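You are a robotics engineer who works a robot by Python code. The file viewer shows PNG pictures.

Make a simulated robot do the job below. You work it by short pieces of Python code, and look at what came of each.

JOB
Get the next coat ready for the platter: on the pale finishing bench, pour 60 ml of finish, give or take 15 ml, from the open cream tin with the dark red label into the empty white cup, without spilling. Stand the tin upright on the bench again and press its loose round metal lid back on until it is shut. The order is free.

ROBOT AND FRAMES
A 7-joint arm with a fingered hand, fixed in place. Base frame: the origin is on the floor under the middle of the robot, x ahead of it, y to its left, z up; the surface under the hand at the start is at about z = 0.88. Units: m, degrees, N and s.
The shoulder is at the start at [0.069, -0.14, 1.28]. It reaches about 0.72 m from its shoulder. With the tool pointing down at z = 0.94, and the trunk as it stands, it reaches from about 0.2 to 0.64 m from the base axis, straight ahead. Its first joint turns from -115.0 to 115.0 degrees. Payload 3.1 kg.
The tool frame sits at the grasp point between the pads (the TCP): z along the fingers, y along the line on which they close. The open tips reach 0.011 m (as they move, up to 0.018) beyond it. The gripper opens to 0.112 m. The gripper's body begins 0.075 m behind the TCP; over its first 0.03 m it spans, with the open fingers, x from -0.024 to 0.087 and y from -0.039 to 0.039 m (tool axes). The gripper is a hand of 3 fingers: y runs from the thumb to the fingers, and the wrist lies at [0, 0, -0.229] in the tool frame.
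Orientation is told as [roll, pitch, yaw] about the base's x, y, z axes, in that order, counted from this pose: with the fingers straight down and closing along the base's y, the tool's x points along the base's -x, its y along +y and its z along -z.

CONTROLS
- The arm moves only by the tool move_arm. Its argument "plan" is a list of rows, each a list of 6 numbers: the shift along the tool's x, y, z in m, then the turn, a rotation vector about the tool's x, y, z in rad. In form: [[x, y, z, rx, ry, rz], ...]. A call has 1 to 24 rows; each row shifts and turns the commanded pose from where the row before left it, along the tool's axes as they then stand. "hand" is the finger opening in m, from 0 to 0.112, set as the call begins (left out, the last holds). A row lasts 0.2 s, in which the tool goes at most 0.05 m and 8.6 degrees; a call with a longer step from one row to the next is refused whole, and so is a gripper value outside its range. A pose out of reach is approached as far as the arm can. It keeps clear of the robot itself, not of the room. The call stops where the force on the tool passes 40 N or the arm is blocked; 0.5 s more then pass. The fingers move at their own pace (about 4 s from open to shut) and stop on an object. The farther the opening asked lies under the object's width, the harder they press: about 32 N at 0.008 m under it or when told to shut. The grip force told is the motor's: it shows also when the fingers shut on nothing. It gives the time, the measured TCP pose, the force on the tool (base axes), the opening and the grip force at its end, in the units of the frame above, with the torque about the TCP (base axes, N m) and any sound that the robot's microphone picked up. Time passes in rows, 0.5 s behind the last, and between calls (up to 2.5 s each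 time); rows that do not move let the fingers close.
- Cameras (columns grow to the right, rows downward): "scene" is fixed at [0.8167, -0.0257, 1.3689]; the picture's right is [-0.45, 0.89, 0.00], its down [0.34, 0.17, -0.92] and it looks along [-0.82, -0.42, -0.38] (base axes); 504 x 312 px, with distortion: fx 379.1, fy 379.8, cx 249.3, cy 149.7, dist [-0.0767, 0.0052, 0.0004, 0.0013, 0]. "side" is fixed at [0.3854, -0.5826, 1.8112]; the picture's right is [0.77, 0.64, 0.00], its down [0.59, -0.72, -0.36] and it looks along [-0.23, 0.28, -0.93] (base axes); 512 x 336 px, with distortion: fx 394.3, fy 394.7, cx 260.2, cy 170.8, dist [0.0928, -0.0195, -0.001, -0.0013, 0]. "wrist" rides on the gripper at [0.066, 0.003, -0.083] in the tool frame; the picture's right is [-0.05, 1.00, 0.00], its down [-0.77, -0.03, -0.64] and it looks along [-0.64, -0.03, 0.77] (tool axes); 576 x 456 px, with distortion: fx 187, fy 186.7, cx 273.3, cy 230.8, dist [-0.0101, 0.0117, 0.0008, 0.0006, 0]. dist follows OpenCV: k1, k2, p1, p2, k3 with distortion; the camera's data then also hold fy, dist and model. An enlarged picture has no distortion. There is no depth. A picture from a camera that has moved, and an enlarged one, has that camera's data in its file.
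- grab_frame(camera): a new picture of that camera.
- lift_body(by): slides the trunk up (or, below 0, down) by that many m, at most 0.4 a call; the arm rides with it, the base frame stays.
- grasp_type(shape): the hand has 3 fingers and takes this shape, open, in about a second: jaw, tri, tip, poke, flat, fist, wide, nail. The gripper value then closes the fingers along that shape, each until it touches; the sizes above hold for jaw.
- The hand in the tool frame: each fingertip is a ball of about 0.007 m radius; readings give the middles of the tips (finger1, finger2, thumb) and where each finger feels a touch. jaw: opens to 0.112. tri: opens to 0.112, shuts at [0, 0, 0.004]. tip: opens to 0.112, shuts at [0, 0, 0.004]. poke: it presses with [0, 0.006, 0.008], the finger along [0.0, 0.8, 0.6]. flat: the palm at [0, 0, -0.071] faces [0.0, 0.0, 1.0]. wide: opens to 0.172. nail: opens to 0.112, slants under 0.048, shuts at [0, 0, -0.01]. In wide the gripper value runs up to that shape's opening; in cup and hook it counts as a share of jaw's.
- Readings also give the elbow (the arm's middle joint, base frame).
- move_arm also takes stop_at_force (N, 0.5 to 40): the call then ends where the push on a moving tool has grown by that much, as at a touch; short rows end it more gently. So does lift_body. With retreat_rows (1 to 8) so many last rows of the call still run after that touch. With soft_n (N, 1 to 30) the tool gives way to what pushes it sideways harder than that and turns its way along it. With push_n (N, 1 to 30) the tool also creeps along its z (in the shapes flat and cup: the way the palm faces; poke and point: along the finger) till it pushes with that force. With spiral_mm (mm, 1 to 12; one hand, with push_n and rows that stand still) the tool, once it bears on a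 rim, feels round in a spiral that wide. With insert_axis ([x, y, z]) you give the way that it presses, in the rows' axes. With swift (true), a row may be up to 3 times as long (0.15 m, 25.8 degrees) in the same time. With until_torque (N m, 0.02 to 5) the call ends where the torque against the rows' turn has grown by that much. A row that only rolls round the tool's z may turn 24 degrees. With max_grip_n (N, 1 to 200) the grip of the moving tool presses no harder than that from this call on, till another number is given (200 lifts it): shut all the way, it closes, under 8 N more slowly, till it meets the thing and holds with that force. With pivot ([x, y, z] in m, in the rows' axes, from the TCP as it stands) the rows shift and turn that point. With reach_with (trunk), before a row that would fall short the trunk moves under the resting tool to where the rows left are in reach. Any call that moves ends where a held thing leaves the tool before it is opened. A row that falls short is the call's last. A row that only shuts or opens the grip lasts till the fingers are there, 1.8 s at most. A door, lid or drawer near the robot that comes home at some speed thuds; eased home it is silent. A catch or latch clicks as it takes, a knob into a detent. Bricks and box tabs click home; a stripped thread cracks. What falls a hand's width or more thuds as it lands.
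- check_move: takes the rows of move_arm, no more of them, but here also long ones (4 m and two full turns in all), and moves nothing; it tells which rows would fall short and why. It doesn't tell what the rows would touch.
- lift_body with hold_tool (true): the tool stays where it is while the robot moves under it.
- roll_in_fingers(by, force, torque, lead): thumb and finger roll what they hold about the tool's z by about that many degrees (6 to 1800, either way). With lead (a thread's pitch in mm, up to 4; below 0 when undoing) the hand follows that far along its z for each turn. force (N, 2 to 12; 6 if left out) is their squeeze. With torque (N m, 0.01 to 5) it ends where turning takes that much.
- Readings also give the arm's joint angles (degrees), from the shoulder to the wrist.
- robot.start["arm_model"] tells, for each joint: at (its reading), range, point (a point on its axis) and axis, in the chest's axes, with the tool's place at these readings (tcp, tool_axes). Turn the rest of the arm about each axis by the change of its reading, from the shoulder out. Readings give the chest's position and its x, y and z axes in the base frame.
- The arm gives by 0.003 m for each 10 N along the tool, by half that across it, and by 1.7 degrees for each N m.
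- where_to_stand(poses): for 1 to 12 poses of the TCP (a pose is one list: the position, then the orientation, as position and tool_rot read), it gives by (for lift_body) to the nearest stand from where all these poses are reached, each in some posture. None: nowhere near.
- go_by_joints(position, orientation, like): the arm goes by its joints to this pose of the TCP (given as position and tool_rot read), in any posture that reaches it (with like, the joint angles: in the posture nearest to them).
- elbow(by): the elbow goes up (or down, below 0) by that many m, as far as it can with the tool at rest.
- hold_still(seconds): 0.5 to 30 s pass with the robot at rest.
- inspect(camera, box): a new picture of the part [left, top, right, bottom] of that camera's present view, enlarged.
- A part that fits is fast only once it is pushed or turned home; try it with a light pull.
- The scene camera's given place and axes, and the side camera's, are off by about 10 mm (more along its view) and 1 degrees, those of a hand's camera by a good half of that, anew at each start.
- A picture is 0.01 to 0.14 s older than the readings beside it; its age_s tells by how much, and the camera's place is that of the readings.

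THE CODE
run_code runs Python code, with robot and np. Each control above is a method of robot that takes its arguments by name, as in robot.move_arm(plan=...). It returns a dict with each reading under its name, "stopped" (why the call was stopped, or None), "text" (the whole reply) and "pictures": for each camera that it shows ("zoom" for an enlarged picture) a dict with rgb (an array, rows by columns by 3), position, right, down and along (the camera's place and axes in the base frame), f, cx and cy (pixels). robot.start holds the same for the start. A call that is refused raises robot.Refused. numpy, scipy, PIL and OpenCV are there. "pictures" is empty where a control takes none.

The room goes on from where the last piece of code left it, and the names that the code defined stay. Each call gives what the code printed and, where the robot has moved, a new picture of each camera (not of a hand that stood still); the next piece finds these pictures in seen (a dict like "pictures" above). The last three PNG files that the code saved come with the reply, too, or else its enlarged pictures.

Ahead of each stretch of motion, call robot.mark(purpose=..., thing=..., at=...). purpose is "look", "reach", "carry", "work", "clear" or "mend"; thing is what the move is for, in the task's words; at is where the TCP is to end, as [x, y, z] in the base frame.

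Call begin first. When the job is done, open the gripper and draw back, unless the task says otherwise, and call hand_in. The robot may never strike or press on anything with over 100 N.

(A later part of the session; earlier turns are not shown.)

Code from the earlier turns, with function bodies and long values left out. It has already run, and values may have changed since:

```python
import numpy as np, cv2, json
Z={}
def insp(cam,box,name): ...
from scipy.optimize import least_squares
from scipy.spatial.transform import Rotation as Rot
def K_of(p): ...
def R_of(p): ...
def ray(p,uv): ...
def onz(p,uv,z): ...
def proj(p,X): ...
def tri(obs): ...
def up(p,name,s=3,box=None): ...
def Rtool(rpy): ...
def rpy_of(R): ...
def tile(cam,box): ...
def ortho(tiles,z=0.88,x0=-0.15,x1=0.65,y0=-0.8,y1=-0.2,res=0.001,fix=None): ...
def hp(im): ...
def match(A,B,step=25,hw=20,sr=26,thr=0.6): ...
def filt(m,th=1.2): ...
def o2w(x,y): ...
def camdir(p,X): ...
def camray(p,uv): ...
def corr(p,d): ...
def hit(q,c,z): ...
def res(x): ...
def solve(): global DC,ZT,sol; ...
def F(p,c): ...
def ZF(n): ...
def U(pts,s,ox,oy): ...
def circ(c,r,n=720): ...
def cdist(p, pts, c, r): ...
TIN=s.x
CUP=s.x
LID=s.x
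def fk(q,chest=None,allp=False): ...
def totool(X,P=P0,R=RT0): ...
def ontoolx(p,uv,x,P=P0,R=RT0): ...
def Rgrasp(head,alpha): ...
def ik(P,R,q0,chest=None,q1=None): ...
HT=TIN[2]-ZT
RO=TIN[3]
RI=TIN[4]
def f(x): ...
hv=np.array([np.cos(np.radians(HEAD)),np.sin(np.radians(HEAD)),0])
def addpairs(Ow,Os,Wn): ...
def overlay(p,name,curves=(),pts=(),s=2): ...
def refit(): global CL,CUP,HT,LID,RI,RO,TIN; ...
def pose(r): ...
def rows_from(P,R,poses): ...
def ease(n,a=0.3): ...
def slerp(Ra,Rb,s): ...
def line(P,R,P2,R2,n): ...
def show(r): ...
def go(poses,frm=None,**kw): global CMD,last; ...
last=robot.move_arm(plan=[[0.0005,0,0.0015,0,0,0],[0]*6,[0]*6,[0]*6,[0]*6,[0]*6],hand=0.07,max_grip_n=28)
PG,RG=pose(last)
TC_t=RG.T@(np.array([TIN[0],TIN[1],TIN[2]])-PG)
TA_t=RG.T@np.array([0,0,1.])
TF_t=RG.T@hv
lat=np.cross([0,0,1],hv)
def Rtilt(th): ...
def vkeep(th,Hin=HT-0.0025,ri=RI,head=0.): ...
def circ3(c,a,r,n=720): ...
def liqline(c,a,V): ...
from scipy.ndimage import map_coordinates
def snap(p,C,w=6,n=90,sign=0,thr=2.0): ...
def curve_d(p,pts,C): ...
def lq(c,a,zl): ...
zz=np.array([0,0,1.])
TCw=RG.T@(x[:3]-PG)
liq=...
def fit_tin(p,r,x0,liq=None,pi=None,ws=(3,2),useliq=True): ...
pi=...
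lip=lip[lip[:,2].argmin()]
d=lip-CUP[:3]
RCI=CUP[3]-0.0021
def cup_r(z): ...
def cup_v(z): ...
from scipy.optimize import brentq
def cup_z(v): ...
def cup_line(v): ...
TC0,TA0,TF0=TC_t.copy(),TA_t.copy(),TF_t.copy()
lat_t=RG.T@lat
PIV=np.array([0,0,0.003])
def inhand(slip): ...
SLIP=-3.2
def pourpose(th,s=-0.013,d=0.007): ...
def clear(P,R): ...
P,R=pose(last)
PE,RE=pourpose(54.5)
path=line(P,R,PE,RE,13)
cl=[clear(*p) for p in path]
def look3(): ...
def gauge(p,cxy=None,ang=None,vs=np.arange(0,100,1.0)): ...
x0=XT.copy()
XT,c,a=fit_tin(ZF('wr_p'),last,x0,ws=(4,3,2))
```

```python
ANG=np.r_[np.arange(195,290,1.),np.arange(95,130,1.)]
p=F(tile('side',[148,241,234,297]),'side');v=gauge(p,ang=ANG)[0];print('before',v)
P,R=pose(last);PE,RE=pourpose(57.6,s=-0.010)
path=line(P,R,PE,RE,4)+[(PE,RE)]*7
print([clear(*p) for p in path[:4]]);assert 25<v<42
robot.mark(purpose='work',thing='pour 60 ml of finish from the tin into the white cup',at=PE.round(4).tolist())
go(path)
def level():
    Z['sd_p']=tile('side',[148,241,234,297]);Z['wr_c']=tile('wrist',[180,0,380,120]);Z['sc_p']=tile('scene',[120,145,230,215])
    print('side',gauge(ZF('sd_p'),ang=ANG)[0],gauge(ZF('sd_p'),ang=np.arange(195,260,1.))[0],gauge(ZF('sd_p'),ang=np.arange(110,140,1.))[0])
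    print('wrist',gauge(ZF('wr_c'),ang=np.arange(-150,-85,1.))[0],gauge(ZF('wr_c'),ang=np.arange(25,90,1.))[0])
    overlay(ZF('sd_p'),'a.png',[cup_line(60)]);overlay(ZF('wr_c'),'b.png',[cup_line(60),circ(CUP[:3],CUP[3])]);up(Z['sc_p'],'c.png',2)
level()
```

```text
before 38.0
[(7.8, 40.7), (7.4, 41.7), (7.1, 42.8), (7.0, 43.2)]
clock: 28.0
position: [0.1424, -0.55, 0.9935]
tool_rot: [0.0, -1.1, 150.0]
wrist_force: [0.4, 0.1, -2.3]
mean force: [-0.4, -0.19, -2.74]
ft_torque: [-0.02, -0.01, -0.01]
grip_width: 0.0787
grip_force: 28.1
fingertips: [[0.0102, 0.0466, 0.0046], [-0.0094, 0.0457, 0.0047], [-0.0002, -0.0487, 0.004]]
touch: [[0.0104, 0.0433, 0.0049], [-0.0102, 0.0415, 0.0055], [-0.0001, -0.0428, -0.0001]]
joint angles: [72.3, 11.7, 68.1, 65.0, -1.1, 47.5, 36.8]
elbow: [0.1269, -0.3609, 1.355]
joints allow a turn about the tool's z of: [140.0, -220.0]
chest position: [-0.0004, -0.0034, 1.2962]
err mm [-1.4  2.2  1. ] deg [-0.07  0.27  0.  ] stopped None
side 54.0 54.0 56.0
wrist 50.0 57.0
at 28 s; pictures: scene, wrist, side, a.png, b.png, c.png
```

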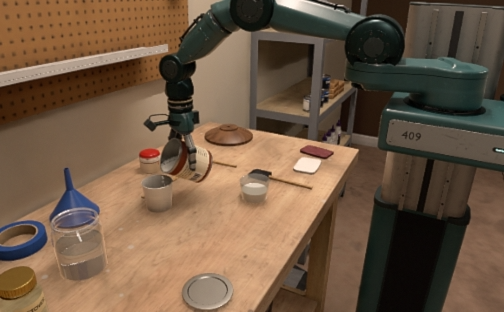

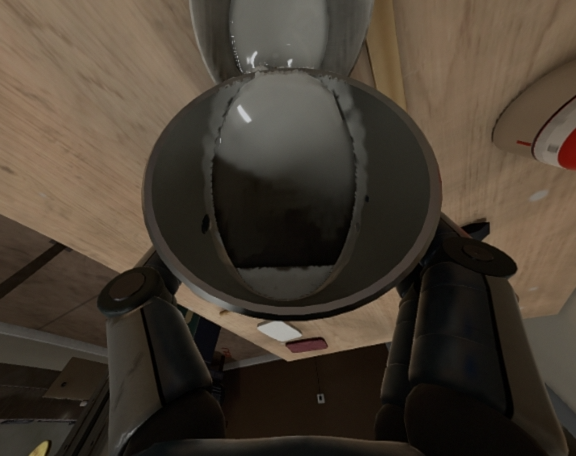

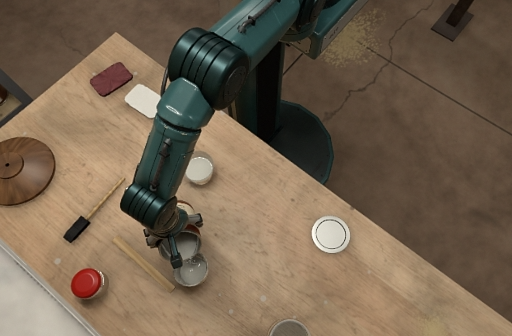

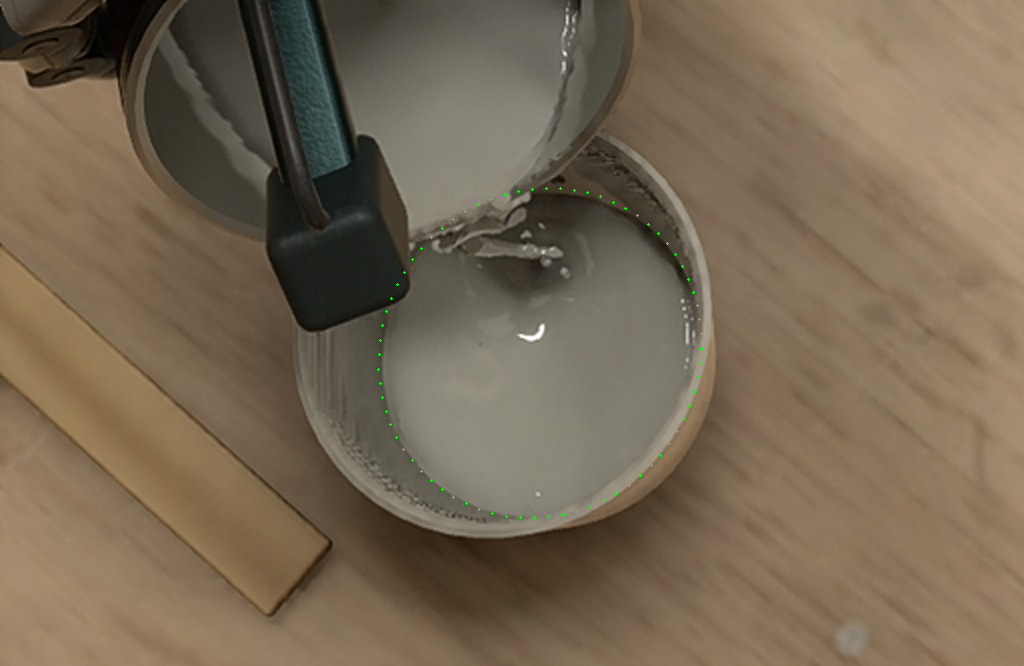

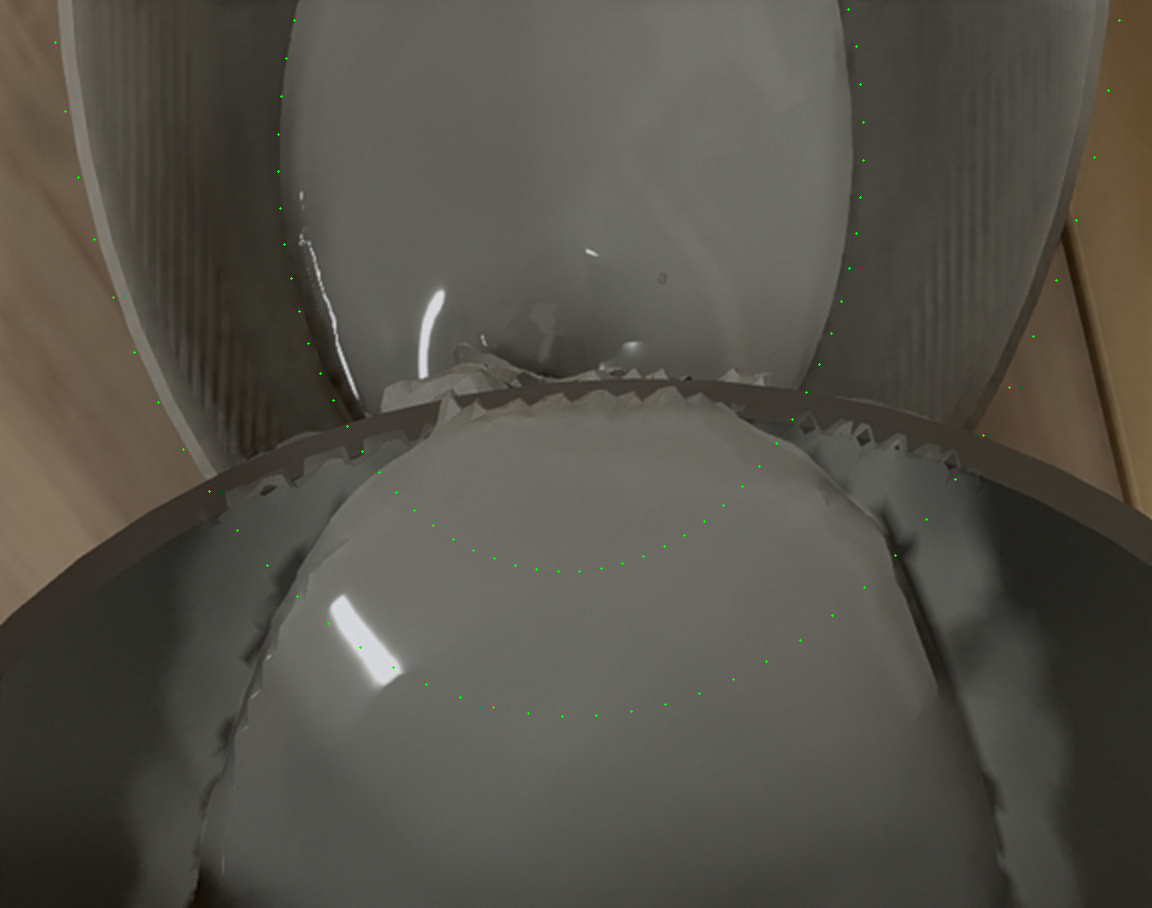

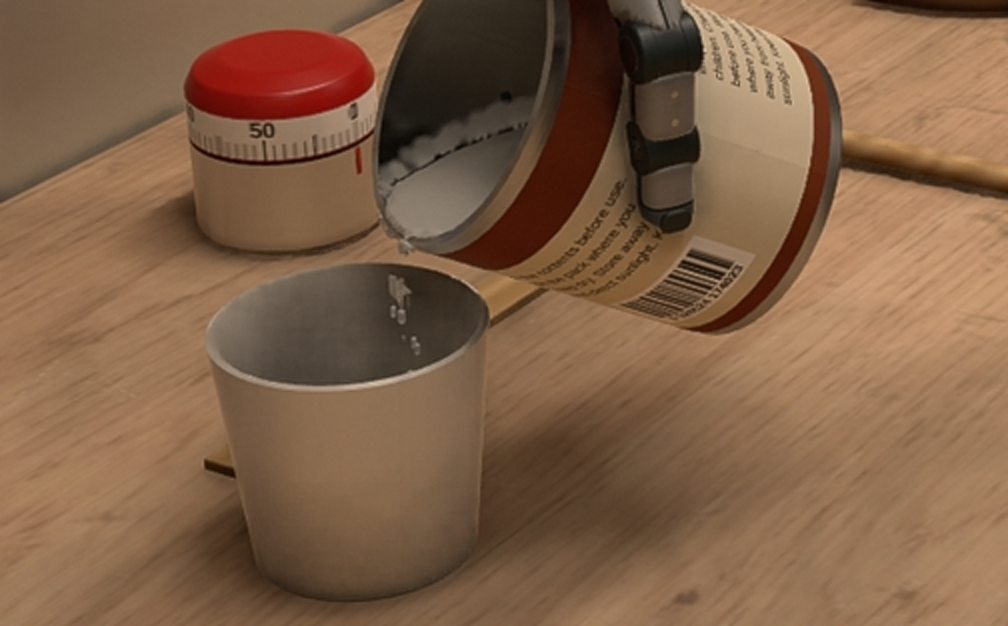

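```python
P,R=pose(last);PE,RE=pourpose(42,s=-0.016,d=0.009)
path=line(P,R,PE,RE,8)
cl=[clear(*p) for p in path];print(cl);assert min(c[0] for c in cl)>5
robot.mark(purpose='work',thing='end the pour from the tin into the white cup',at=PE.round(4).tolist())
go(path);level()
```

```text
[(9.0, 43.8), (9.0, 42.5), (9.0, 40.6), (9.0, 38.8), (9.0, 37.1), (9.0, 35.7), (9.0, 34.8), (9.0, 34.6)]
clock: 29.8
position: [0.1374, -0.5493, 0.9863]
tool_rot: [-0.6, 14.4, 150.0]
wrist_force: [0.0, -0.1, -2.0]
ft_torque: [-0.01, -0.01, -0.02]
grip_width: 0.0787
grip_force: 27.9
fingertips: [[0.0102, 0.0466, 0.0046], [-0.0094, 0.0457, 0.0047], [-0.0002, -0.0487, 0.004]]
touch: [[0.0102, 0.0429, 0.0051], [-0.0104, 0.0419, 0.0058], [-0.0002, -0.0431, 0.0]]
joint angles: [75.8, 15.2, 62.8, 81.9, 25.3, 31.1, 7.7]
elbow: [0.0908, -0.3603, 1.3763]
joints allow a turn about the tool's z of: [160.0, -190.0]
chest position: [-0.001, -0.0033, 1.2962]
err mm [ 0.4 -1.  -0.9] deg [0.49 0.07 0.1 ] stopped None
side 58.0 60.0 57.0
wrist 50.0 69.0
at 30 s; pictures: scene, wrist, side, a.png, b.png, c.png
```

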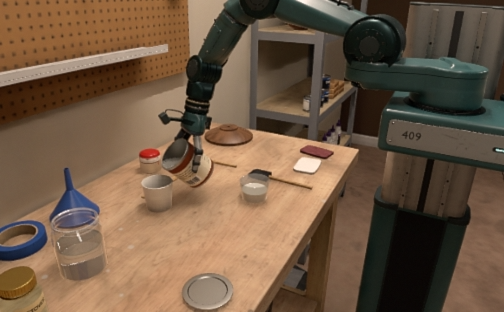

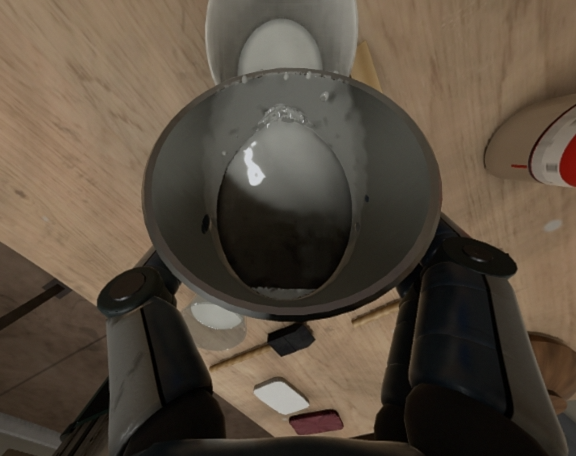

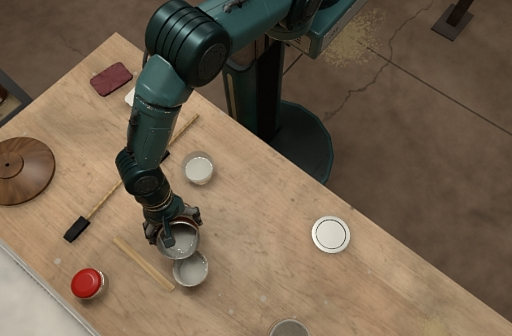

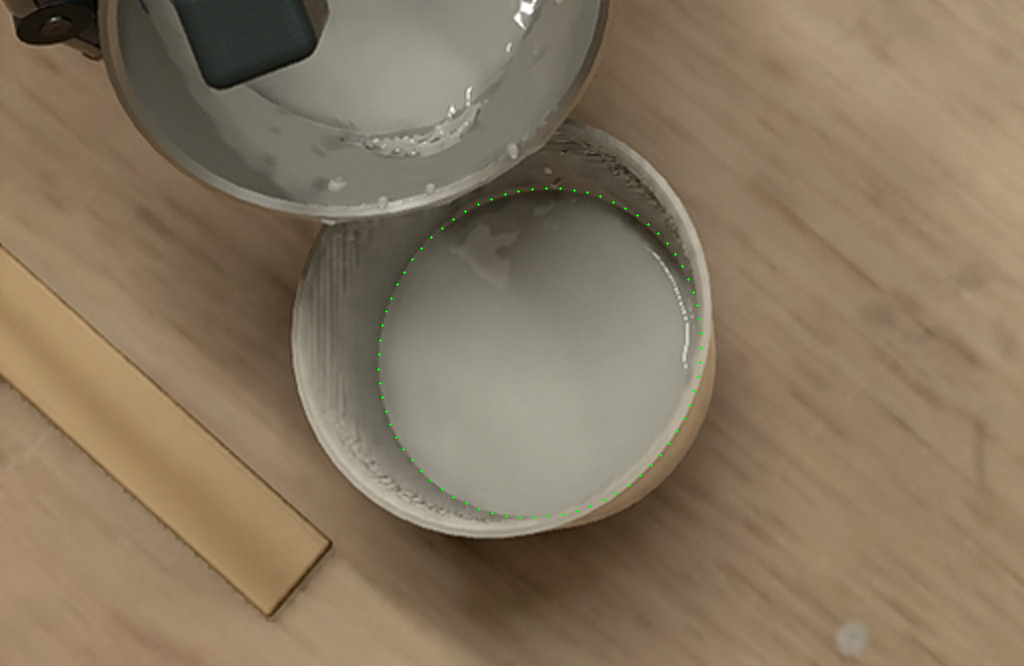

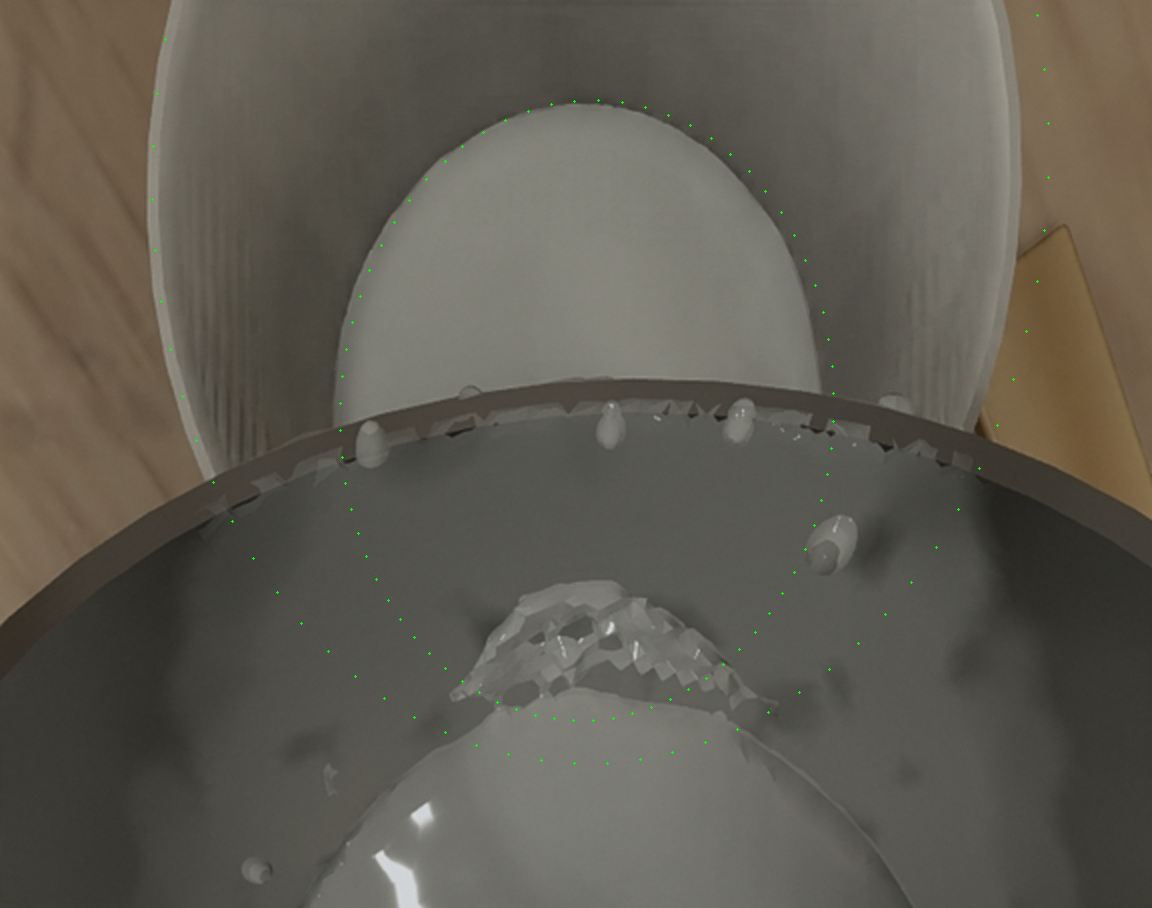

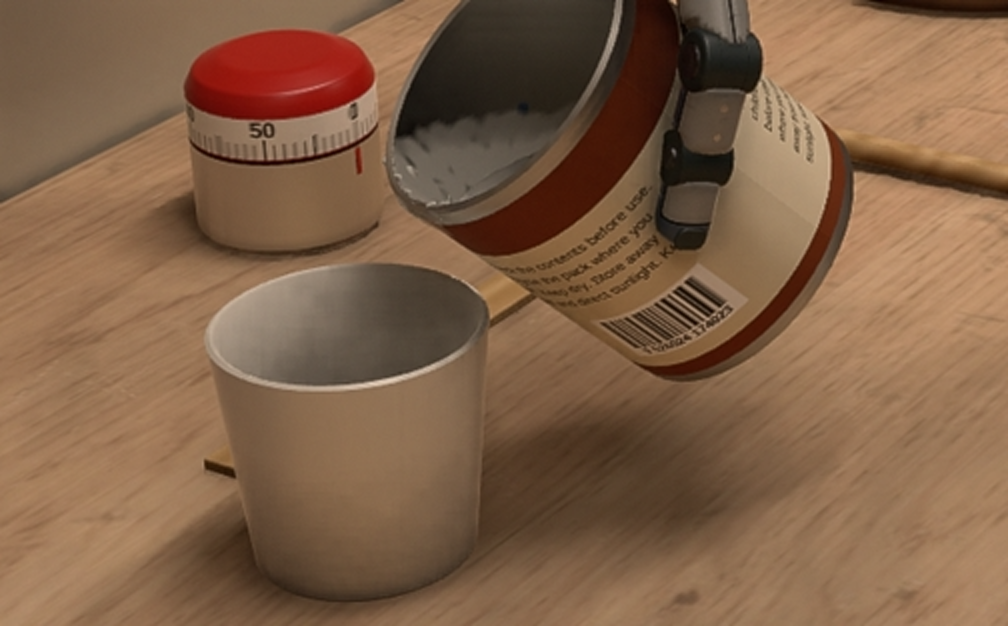

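```python
P,R=pose(last)
PSET=PG+hv*0.008-lat*0.005
PE=PSET+[0,0,0.010];RE=Rtilt(2.0)
ss=ease(18,0.35)
def bez(a,b,c,d,s): return (1-s)**3*a+3*s*(1-s)**2*b+3*s*s*(1-s)*c+s**3*d
path=[(bez(P,P+(PE-P)*[.35,.35,0],PE+[0,0,.032]+hv*.012,PE,s),slerp(R,RE,1-(1-s)**1.5)) for s in ss]
cl=[clear(*p) for p in path];print(cl);assert min(c[0] for c in cl)>5
print(robot.check_move(plan=rows_from(P,R,path))['text'])
robot.mark(purpose='carry',thing='stand the tin upright on the bench again',at=PSET.round(4).tolist())
go(path)
Z['wr_g3']=tile('wrist',[130,50,466,316]);Z['sc_g3']=tile('scene',[180,132,268,194])
P,R=pose(last)
for sl,n in((0,'a.png'),(-3.2,'b.png')):
    c,a,_=inhand(sl);c=P+R@c;a=R@a
    overlay(ZF('sc_g3'),n,[circ3(c-a*.0012,a,RO),circ3(c-a*HT,a,RO-.0005)])
up(Z['wr_g3'],'c.png',2)
```

```text
[(8.4, 33.7), (10.4, 33.6), (13.7, 33.5), (18.8, 33.5), (25.7, 33.5), (34.9, 33.6), (45.7, 33.5), (56.8, 33.2), (67.7, 32.5), (78.2, 31.2), (87.8, 29.1), (96.3, 26.2), (102.7, 22.7), (107.2, 19.2), (110.0, 15.1), (111.7, 11.7), (112.6, 9.7), (112.9, 9.0)]
every row is in reach
fingertips at the last pose, as now bent (base frame): [[0.008, -0.564, 0.951], [-0.001, -0.559, 0.934], [0.049, -0.48, 0.943]]
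clock: 34.5
position: [0.0217, -0.52, 0.9457]
tool_rot: [-0.1, 58.1, 150.1]
wrist_force: [0.6, -1.5, -2.3]
ft_torque: [-0.01, -0.03, -0.01]
grip_width: 0.0787
grip_force: 28.1
fingertips: [[0.0102, 0.0466, 0.0046], [-0.0094, 0.0457, 0.0047], [-0.0002, -0.0487, 0.004]]
touch: [[0.0094, 0.0433, 0.0049], [-0.0094, 0.042, 0.0051], [-0.0004, -0.043, -0.0005]]
joint angles: [93.8, 30.9, 88.8, 71.8, 73.8, 61.5, -68.0]
elbow: [-0.0846, -0.3294, 1.2705]
joints allow a turn about the tool's z of: [240.0, -140.0]
chest position: [-0.0036, -0.0032, 1.2987]
err mm [-0.  -0.2 -0.4] deg [-0.15 -0.15  0.02] stopped None
at 34 s; pictures: scene, wrist, side, a.png, b.png, c.png
```

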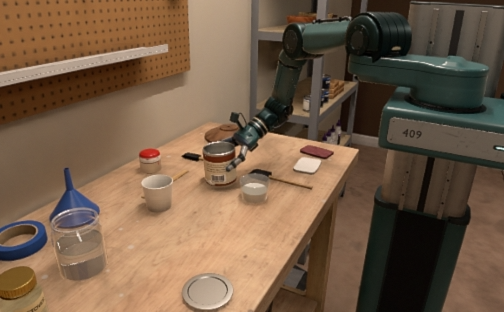

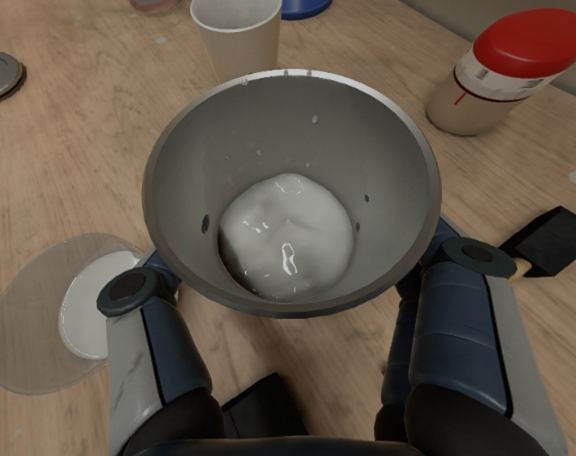

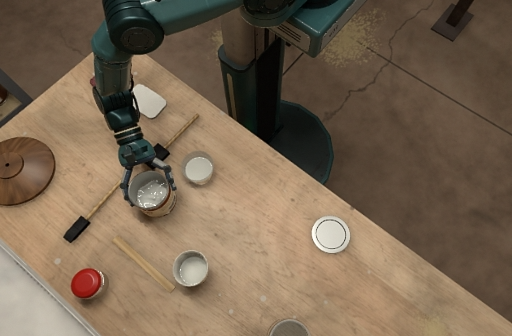

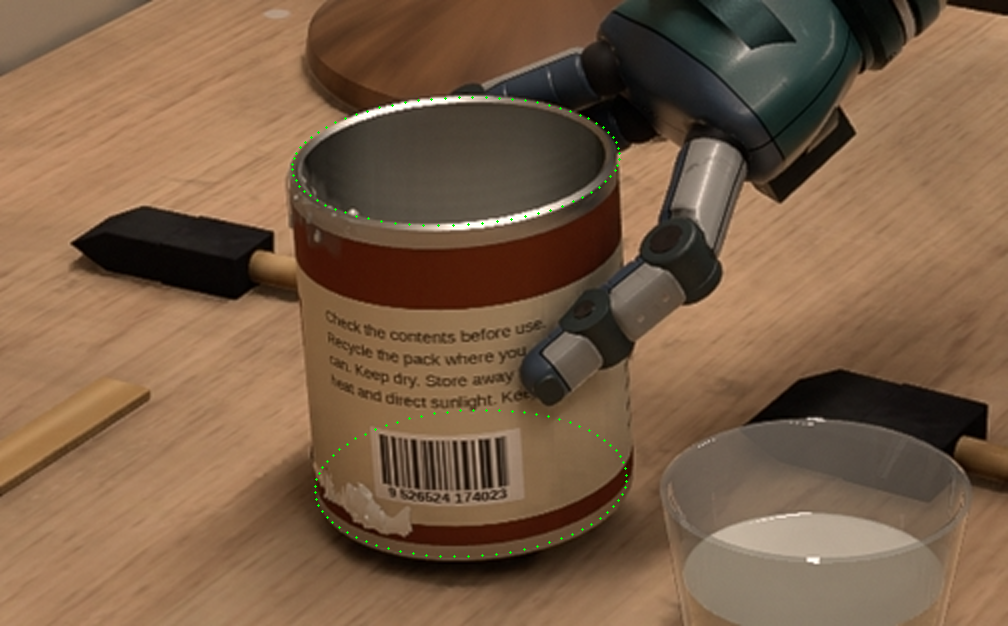

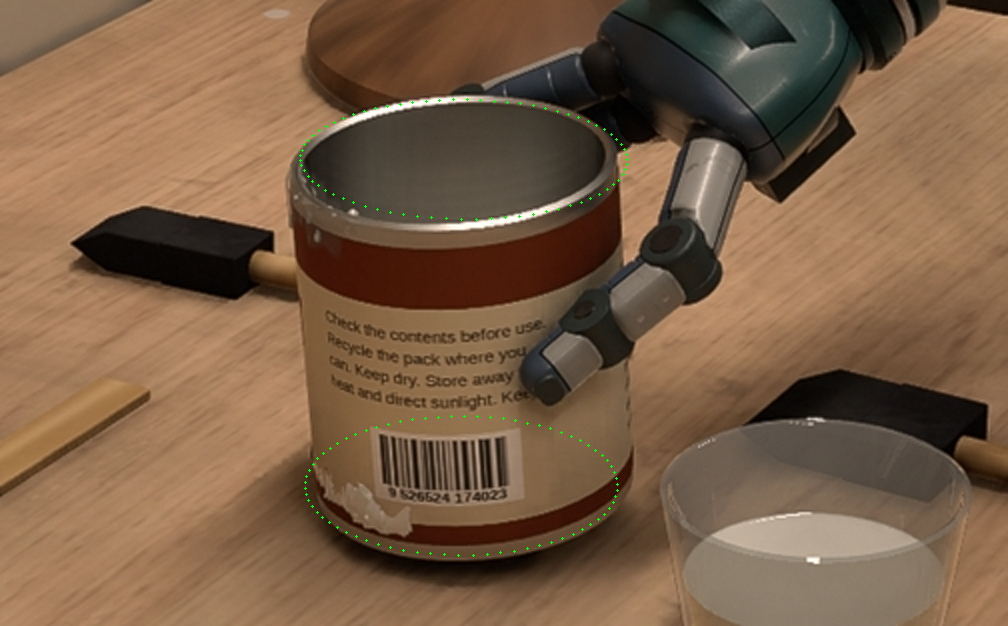

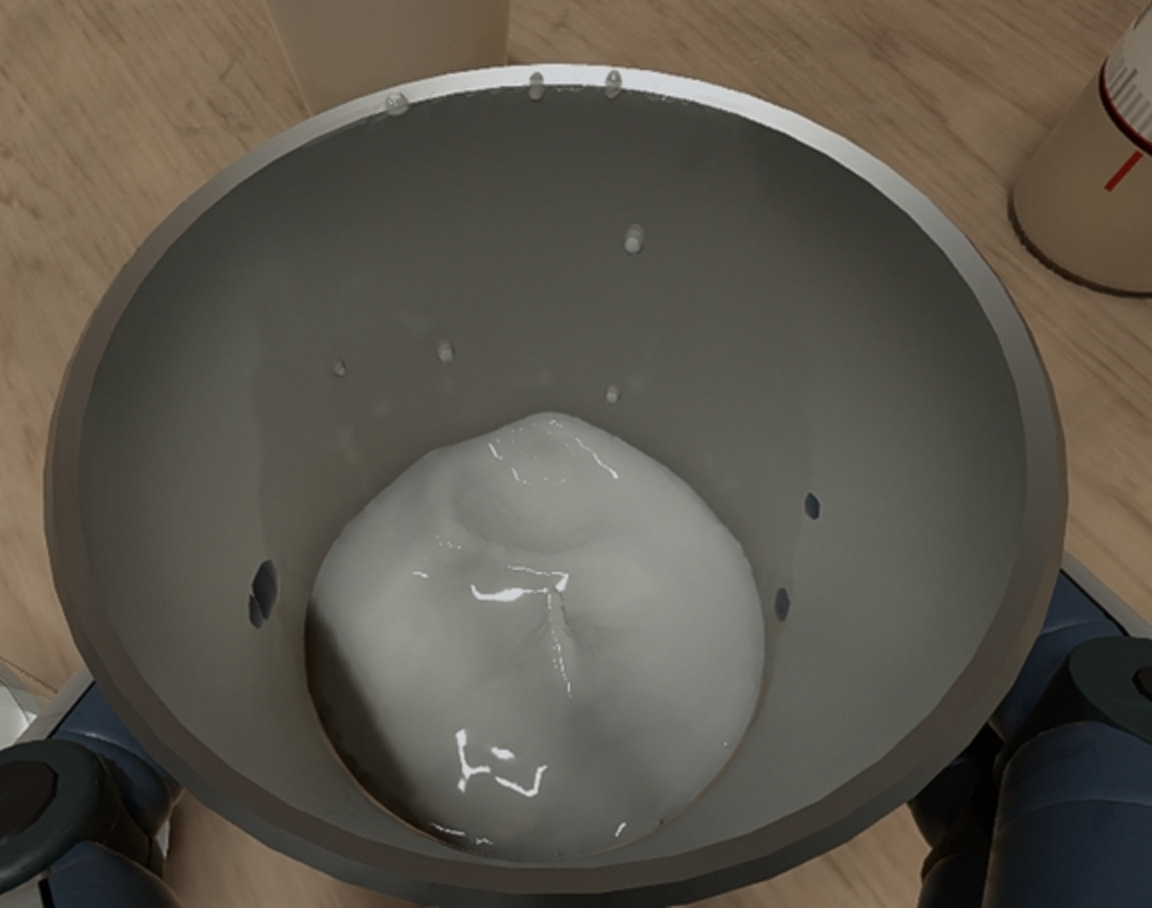

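```python
SLIP=0
P,R=pose(last);RE=Rtilt(-0.3)
path=[(PSET+[0,0,0.007],slerp(R,RE,.4)),(PSET+[0,0,0.004],slerp(R,RE,.85)),(PSET+[0,0,0.002],RE),(PSET+[0,0,0.0007],RE),(PSET+[0,0,-0.0004],RE),(PSET+[0,0,-0.0014],RE)]
robot.mark(purpose='carry',thing='stand the tin upright on the bench again',at=PSET.round(4).tolist())
go(path,stop_at_force=4)
insp('scene',[180,138,268,194],'sc_g3');insp('side',[120,170,240,300],'sd_spill')
```

```text
clock: 36.5
position: [0.0216, -0.5184, 0.9366]
tool_rot: [0.0, 60.0, 150.1]
wrist_force: [0.2, -0.2, -0.1]
ft_torque: [-0.07, 0.05, -0.01]
grip_width: 0.0785
grip_force: 28.1
fingertips: [[0.0102, 0.0466, 0.0046], [-0.0094, 0.0457, 0.0047], [-0.0002, -0.0487, 0.004]]
touch: [[0.01, 0.043, 0.0052], [-0.0103, 0.0418, 0.0052], [0.0002, -0.0441, 0.0002]]
joint angles: [95.3, 29.7, 93.1, 67.2, 74.4, 63.6, -68.1]
elbow: [-0.0858, -0.333, 1.2526]
joints allow a turn about the tool's z of: [240.0, -130.0]
chest position: [-0.0038, -0.0029, 1.2987]
stopped in row 6: the force on the tool changed by as much as was asked; the commanded pose now lies on the row's line, as far along as the tool got
err mm [-0.1  1.4  1.9] deg [ 0.01  0.22 -0.07] stopped stopped in row 6: the force on the tool changed by as much as was asked; the commanded pose now lies on the row's line, as far along as the tool got
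sc_g3 {'position': array([ 0.8167, -0.0257,  1.3689]), 'right': array([-0.4541,  0.891 ,  0.    ]), 'down': array([ 0.3406,  0.1736, -0.924 ]), 'along': array([-0.8233, -0.4196, -0.3823]), 'f': 2113.1, 'cx': 393.8, 'cy': 65.1, 'age_s': 0.048, 'rgb': (313, 504, 3)}
sd_spill {'position': array([ 0.3854, -0.5826,  1.8112]), 'right': array([0.7714, 0.6363, 0.    ]), 'down': array([ 0.5941, -0.7202, -0.3583]), 'along': array([-0.228 ,  0.2764, -0.9336]), 'f': 1019.1, 'cx': 460.7, 'cy': 2.0, 'age_s': 0.029, 'rgb': (333, 512, 3)}
at 37 s; pictures: scene, wrist, side, sc_g3.png, sd_spill.png
```

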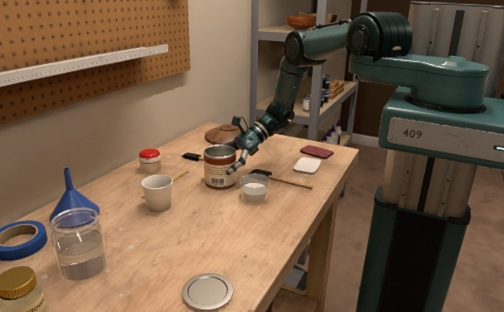

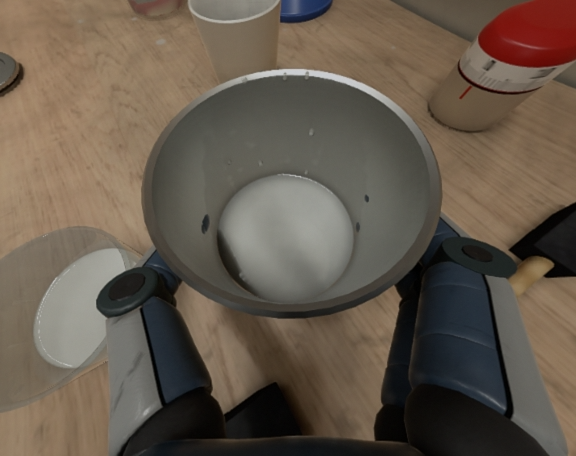

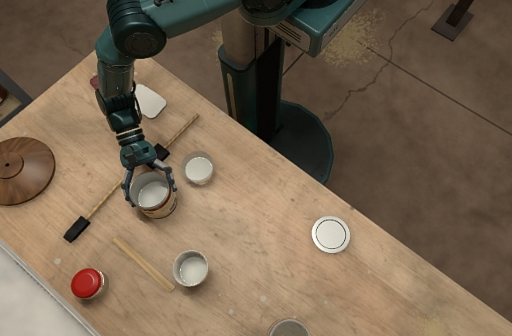

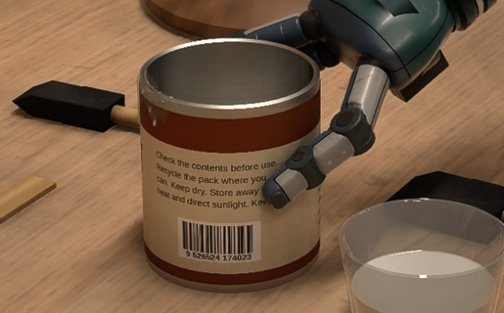

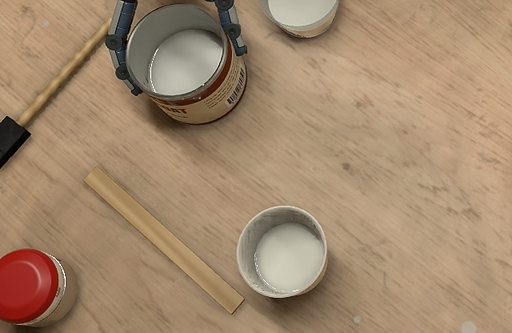

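```python
Z['wr_g4']=tile('wrist',[130,50,466,316]);p4=ZF('wr_g4');P,R=pose(last);LSET=last
x=np.r_[P+R@TCw,0.9312-0.0115]
for w in (3,2,2):
    gi=snap(p4,circ3(x[:3]-zz*.0012,zz,RI),w);gl=snap(p4,lq(x[:3],zz,x[3]),w+1)
    s=least_squares(lambda x:np.r_[curve_d(p4,gi,circ3(x[:3]-zz*.0012,zz,RI)),curve_d(p4,gl,lq(x[:3],zz,x[3]))],x,x_scale=.01,loss='cauchy');x=s.x
print(x,'headroom',x[2]-x[3],'out of tin ml',np.pi*RI**2*(x[2]-x[3]-0.0476)*1e6)
overlay(p4,'a.png',[circ3(x[:3]-zz*.0012,zz,RI),lq(x[:3],zz,x[3])])
Z['sd_p']=tile('side',[148,241,234,297]);print('cup ml',gauge(ZF('sd_p'),ang=np.arange(110,270,1.))[0])
overlay(ZF('sd_p'),'b.png',[cup_line(45),cup_line(75)])
# lid postures
for hd in (-30,-60,-90,0):
    Rl=Rgrasp(hd,90)
    q,e=ik(np.r_[LID[:2],ZT+0.012],Rl,[45,0,70,80,0,30,70]);q2,e2=ik(np.r_[x[:2],TIN[2]+0.01],Rl,[90,5,65,70,0,45,30])
    print(hd,q.round(0),round(e,1),q2.round(0),round(e2,1))
```

```text
[ 0.0256 -0.5169  0.9799  0.9221] headroom 0.05785416779938235 out of tin ml 52.73029363894046
cup ml 63.0
-30 [43.  1. 74. 91.  0. 15. 76.] 0.0 [90.  5. 61. 85. -0. 35. 25.] 0.0
-60 [ 38.   7.  74.  91.   0.  15. 104.] 0.0 [86. 11. 61. 84.  0. 35. 53.] 0.0
-90 [ 34.  13.  74.  90.   0.  15. 133.] 0.0 [82. 17. 61. 83.  0. 36. 82.] 0.0
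0 [48. -6. 74. 91. -0. 15. 48.] 0.0 [95. -1. 61. 85. -0. 35. -4.] 0.0
at 37 s; pictures: a.png, b.png
```

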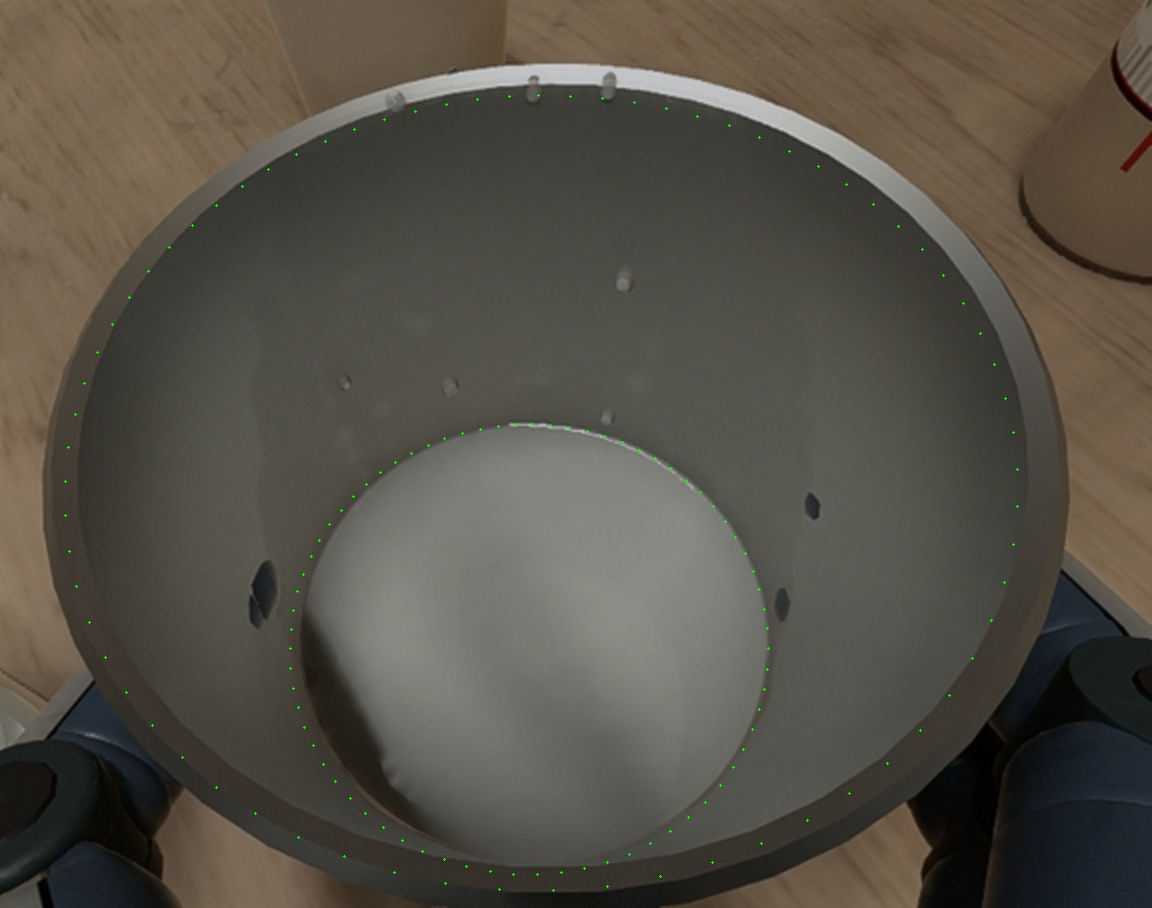

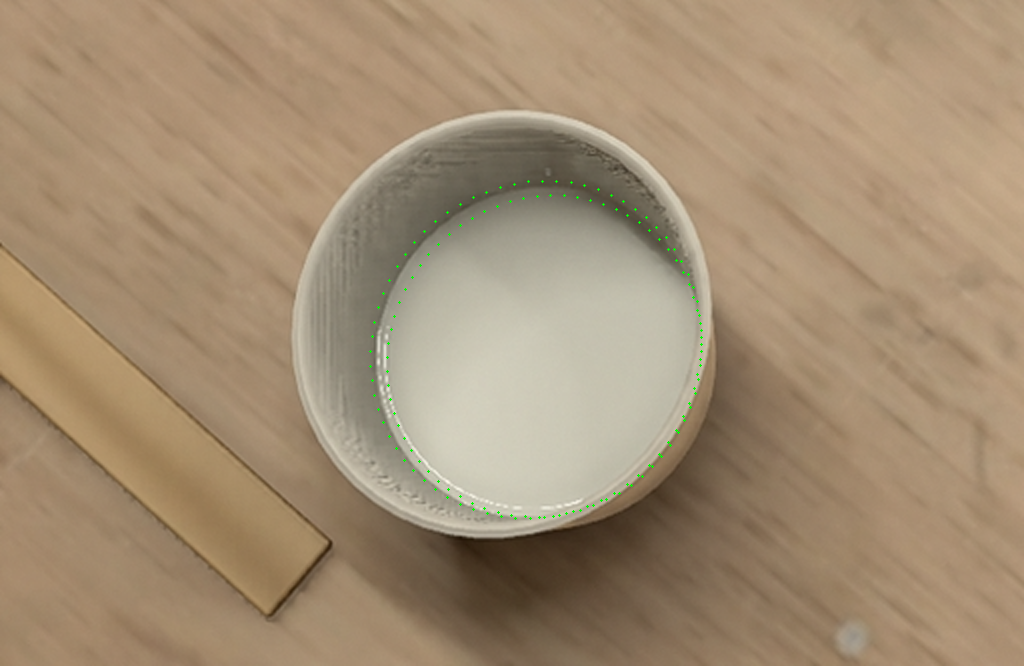

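```python
RL=Rgrasp(-30,90)
P,R=pose(last)
PL=np.r_[LID[:2],ZT+0.055]
from scipy.interpolate import BSpline
def spline(ctrl):
    ctrl=np.array(ctrl);n=len(ctrl);k=min(3,n-1);t=np.r_[[0]*k,np.linspace(0,1,n-k+1),[1]*k];b=BSpline(t,ctrl,k)
    u=np.linspace(0,1,500);X=b(u);L=np.r_[0,np.cumsum(np.linalg.norm(np.diff(X,axis=0),axis=1))]
    return (lambda s:b(np.interp(s*L[-1],L,u))),L[-1]
sp,Ls=spline([P,P+[0,0,.05]-hv*.008,P+[0,0,.105]-hv*.005,P+(PL-P)*[.3,.3,0]+[0,0,.115],PL+(P-PL)*[.1,.1,0]+[0,0,.075],PL])
sm=lambda t:(lambda u:u*u*(3-2*u))(np.clip(t,0,1))
path=[(sp(s),slerp(R,RL,sm((s-0.04)/0.7))) for s in ease(22,0.3)]
rows=np.array(rows_from(P,R,path));print(Ls,np.linalg.norm(rows[:,:3],axis=1).max(),np.degrees(np.linalg.norm(rows[:,3:],axis=1)).max())
TC1=P+R@TC0;print(TC1)
HP=np.array([[x,sg*y,z] for sg,xs_ in((1,(.01,-.01)),(-1,(0,))) for x in xs_ for y,z in((.062,.004),(.058,-.014),(.052,-.027),(.047,-.04),(.036,-.058))])
q=np.array(last['joint angles'])
for p,r in path:
    q,e=ik(p,r,q);X=p+HP@r.T
    d=np.hypot(np.maximum(np.linalg.norm(X[:,:2]-TC1[:2],axis=1)-RO,0),np.maximum(X[:,2]-TIN[2],0)).min()-0.008
    print(p,q.round(0),round(e,1),round(d*1000,1))
print(robot.check_move(plan=rows.tolist())['text'])
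```

```text
0.5392964112067553 0.03501793320571618 8.314031330825419
[ 0.0239 -0.5183  0.9804]
[ 0.0212 -0.5182  0.9392] [ 96.  30.  93.  67.  74.  64. -68.] 0.0 5.3
[ 0.0202 -0.5176  0.9471] [ 95.  30.  91.  69.  74.  64. -68.] 0.0 5.9
[ 0.0188 -0.5167  0.9603] [ 94.  32.  88.  73.  74.  64. -68.] 0.0 6.8
[ 0.0178 -0.5155  0.9788] [ 93.  33.  83.  78.  73.  64. -68.] 0.0 9.8
[ 0.0198 -0.5134  1.0024] [ 91.  35.  76.  85.  72.  62. -68.] 0.0 12.6
[ 0.0332 -0.5074  1.027 ] [ 87.  38.  66.  94.  72.  58. -67.] 0.0 28.9
[ 0.0612 -0.4943  1.0404] [ 81.  40.  58. 105.  73.  51. -67.] 0.0 42.4
[ 0.0924 -0.4789  1.0442] [ 75.  41.  50. 113.  75.  42. -65.] 0.0 46.7
[ 0.1237 -0.4632  1.0439] [ 70.  39.  45. 119.  75.  33. -59.] 0.0 50.7
[ 0.1548 -0.4473  1.0417] [ 66.  33.  41. 123.  72.  24. -48.] 0.0 67.2
[ 0.1858 -0.4313  1.0383] [ 65.  23.  38. 124.  59.  16. -24.] 0.0 92.1
[ 0.2167 -0.4153  1.034 ] [ 59.  20.  39. 122.  28.  15.  13.] 0.0 120.9
[ 0.2473 -0.3994  1.0282] [ 52.  21.  41. 117.   9.  19.  39.] 0.0 151.4
[ 0.2776 -0.3835  1.0205] [ 47.  20.  44. 114.   1.  22.  52.] 0.0 182.7
[ 0.3073 -0.368   1.0105] [ 43.  19.  47. 112.   0.  21.  58.] 0.0 214.1
[ 0.3352 -0.3533  0.9976] [ 40.  18.  50. 110.   0.  21.  62.] 0.0 244.3
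[ 0.3578 -0.3415  0.9835] [ 38.  16.  53. 107.   0.  20.  66.] 0.0 269.4
[ 0.3747 -0.3326  0.9692] [ 36.  15.  57. 104.   0.  19.  69.] 0.0 288.4
[ 0.3864 -0.3265  0.9561] [ 35.  15.  60. 101.   0.  19.  71.] 0.0 301.6
[ 0.3936 -0.3226  0.9457] [34. 14. 63. 99.  0. 18. 72.] 0.0 309.8
[ 0.3974 -0.3206  0.939 ] [34. 14. 64. 98.  0. 18. 72.] 0.0 314.1
[ 0.3986 -0.32    0.9367] [34. 14. 65. 97. -0. 18. 72.] 0.0 315.4
every row is in reach
fingertips at the last pose, as now bent (base frame): [[0.385, -0.365, 0.932], [0.367, -0.355, 0.932], [0.423, -0.279, 0.933]]
at 37 s; pictures: scene, wrist, side
```

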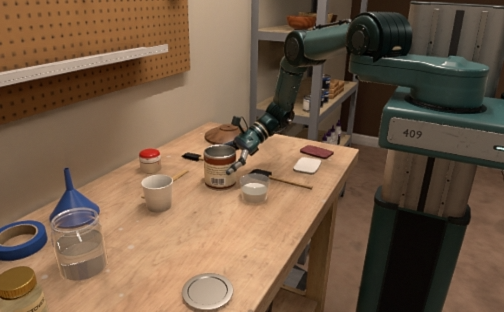

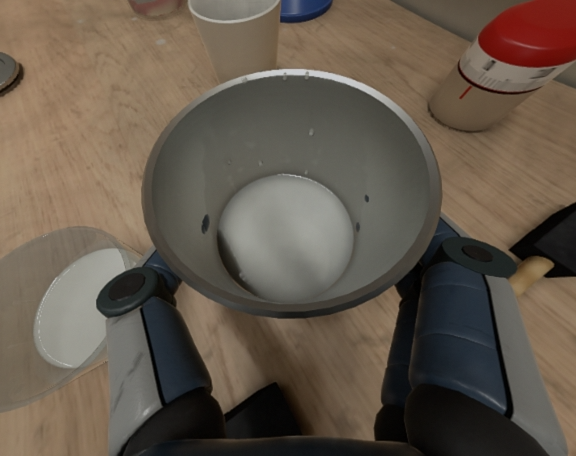

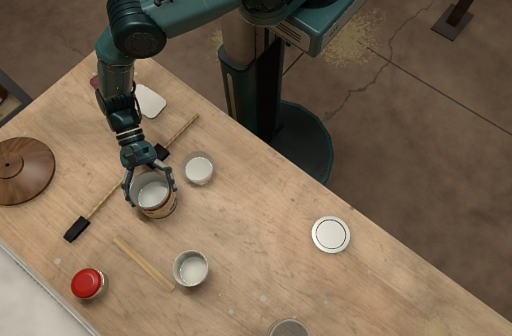

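```python
robot.mark(purpose='clear',thing='open cream tin with the dark red label',at=P.round(4).tolist())
last=robot.move_arm(plan=[[0]*6],hand=0.112);show(last)
assert last['grip_width']>0.106
P,R=pose(last)
out=np.array([0.02,-0.04,0])
sp,Ls=spline([P,P+[0,0,.05]-hv*.008,P+[0,0,.105]-hv*.005,P+(PL-P)*[.3,.3,0]+[0,0,.115]+out,PL+(P-PL)*[.1,.1,0]+[0,0,.075]+out*.5,PL])
path=[(sp(s),slerp(R,RL,sm((s-0.04)/0.7))) for s in ease(23,0.3)]
robot.mark(purpose='reach',thing='loose round metal lid',at=[round(LID[0],4),round(LID[1],4),round(ZT+0.012,4)])
go(path)
insp('wrist',[190,130,390,290],'wr_lid2');insp('scene',[146,222,272,312],'sc_lid2');insp('side',[112,166,198,222],'sd_tin2');insp('scene',[176,138,264,194],'sc_tin2')
overlay(ZF('wr_lid2'),'a.png',[circ(LID[:3],LID[3]),circ(LID[:3],LID[4])])
P,R=pose(last);tp=P+np.array(last['fingertips'])@R.T
overlay(ZF('sc_lid2'),'b.png',[circ(LID[:3],LID[3])],pts=tp)
overlay(ZF('sd_tin2'),'c.png',[circ(np.r_[TC1[:2],TIN[2]-.0012],RO),circ(np.r_[TC1[:2],TIN[5]-.0116],RI)])
```

```text
clock: 37.8
position: [0.0218, -0.518, 0.9368]
tool_rot: [-0.2, 60.0, 150.0]
wrist_force: [-0.1, 0.5, -0.2]
mean force: [-0.29, -0.32, -0.41]
ft_torque: [0.01, 0.02, 0.0]
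grip_width: 0.112
grip_force: 0.0
fingertips: [[0.0099, 0.0634, 0.0052], [-0.0106, 0.063, 0.0049], [0.0006, -0.064, 0.0025]]
joint angles: [95.3, 29.8, 93.1, 67.3, 74.3, 63.6, -68.2]
elbow: [-0.0858, -0.333, 1.2526]
joints allow a turn about the tool's z of: [240.0, -130.0]
chest position: [-0.0037, -0.0028, 1.2987]
clock: 43.4
position: [0.3966, -0.3236, 0.9351]
tool_rot: [0.2, 0.2, 150.1]
wrist_force: [-0.1, -0.2, -0.7]
ft_torque: [-0.02, -0.01, -0.01]
grip_width: 0.112
grip_force: 0.1
fingertips: [[0.0099, 0.0634, 0.0052], [-0.0106, 0.063, 0.0049], [0.0006, -0.064, 0.0025]]
joint angles: [36.2, 10.7, 64.0, 98.8, -0.2, 16.7, 73.0]
elbow: [0.3287, -0.2485, 1.3746]
joints allow a turn about the tool's z of: [100.0, -260.0]
chest position: [0.0028, 0.0001, 1.2996]
err mm [-2.  -3.6 -1.6] deg [-0.27 -0.07  0.1 ] stopped None
wr_lid2 {'position': array([ 0.4529, -0.357 ,  1.0203]), 'right': array([-0.5354, -0.8446,  0.0034]), 'down': array([-0.6539,  0.417 ,  0.6314]), 'along': array([-0.5346,  0.3358, -0.7755]), 'f': 528.5, 'cx': 241.0, 'cy': 286.5, 'age_s': 0.047, 'rgb': (454, 576, 3)}
sc_lid2 {'position': array([ 0.8167, -0.0257,  1.3689]), 'right': array([-0.4541,  0.891 ,  0.    ]), 'down': array([ 0.3406,  0.1736, -0.924 ]), 'along': array([-0.8233, -0.4196, -0.3823]), 'f': 1273.8, 'cx': 390.9, 'cy': -243.2, 'age_s': 0.027, 'rgb': (313, 504, 3)}
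sd_tin2 {'position': array([ 0.3854, -0.5826,  1.8112]), 'right': array([0.7714, 0.6363, 0.    ]), 'down': array([ 0.5941, -0.7202, -0.3583]), 'along': array([-0.228 ,  0.2764, -0.9336]), 'f': 2353.4, 'cx': 876.9, 'cy': 28.4, 'age_s': 0.042, 'rgb': (333, 512, 3)}
sc_tin2 {'position': array([ 0.8167, -0.0257,  1.3689]), 'right': array([-0.4541,  0.891 ,  0.    ]), 'down': array([ 0.3406,  0.1736, -0.924 ]), 'along': array([-0.8233, -0.4196, -0.3823]), 'f': 2113.1, 'cx': 416.3, 'cy': 65.1, 'age_s': 0.027, 'rgb': (313, 504, 3)}
at 43 s; pictures: scene, wrist, side, a.png, b.png, c.png
```

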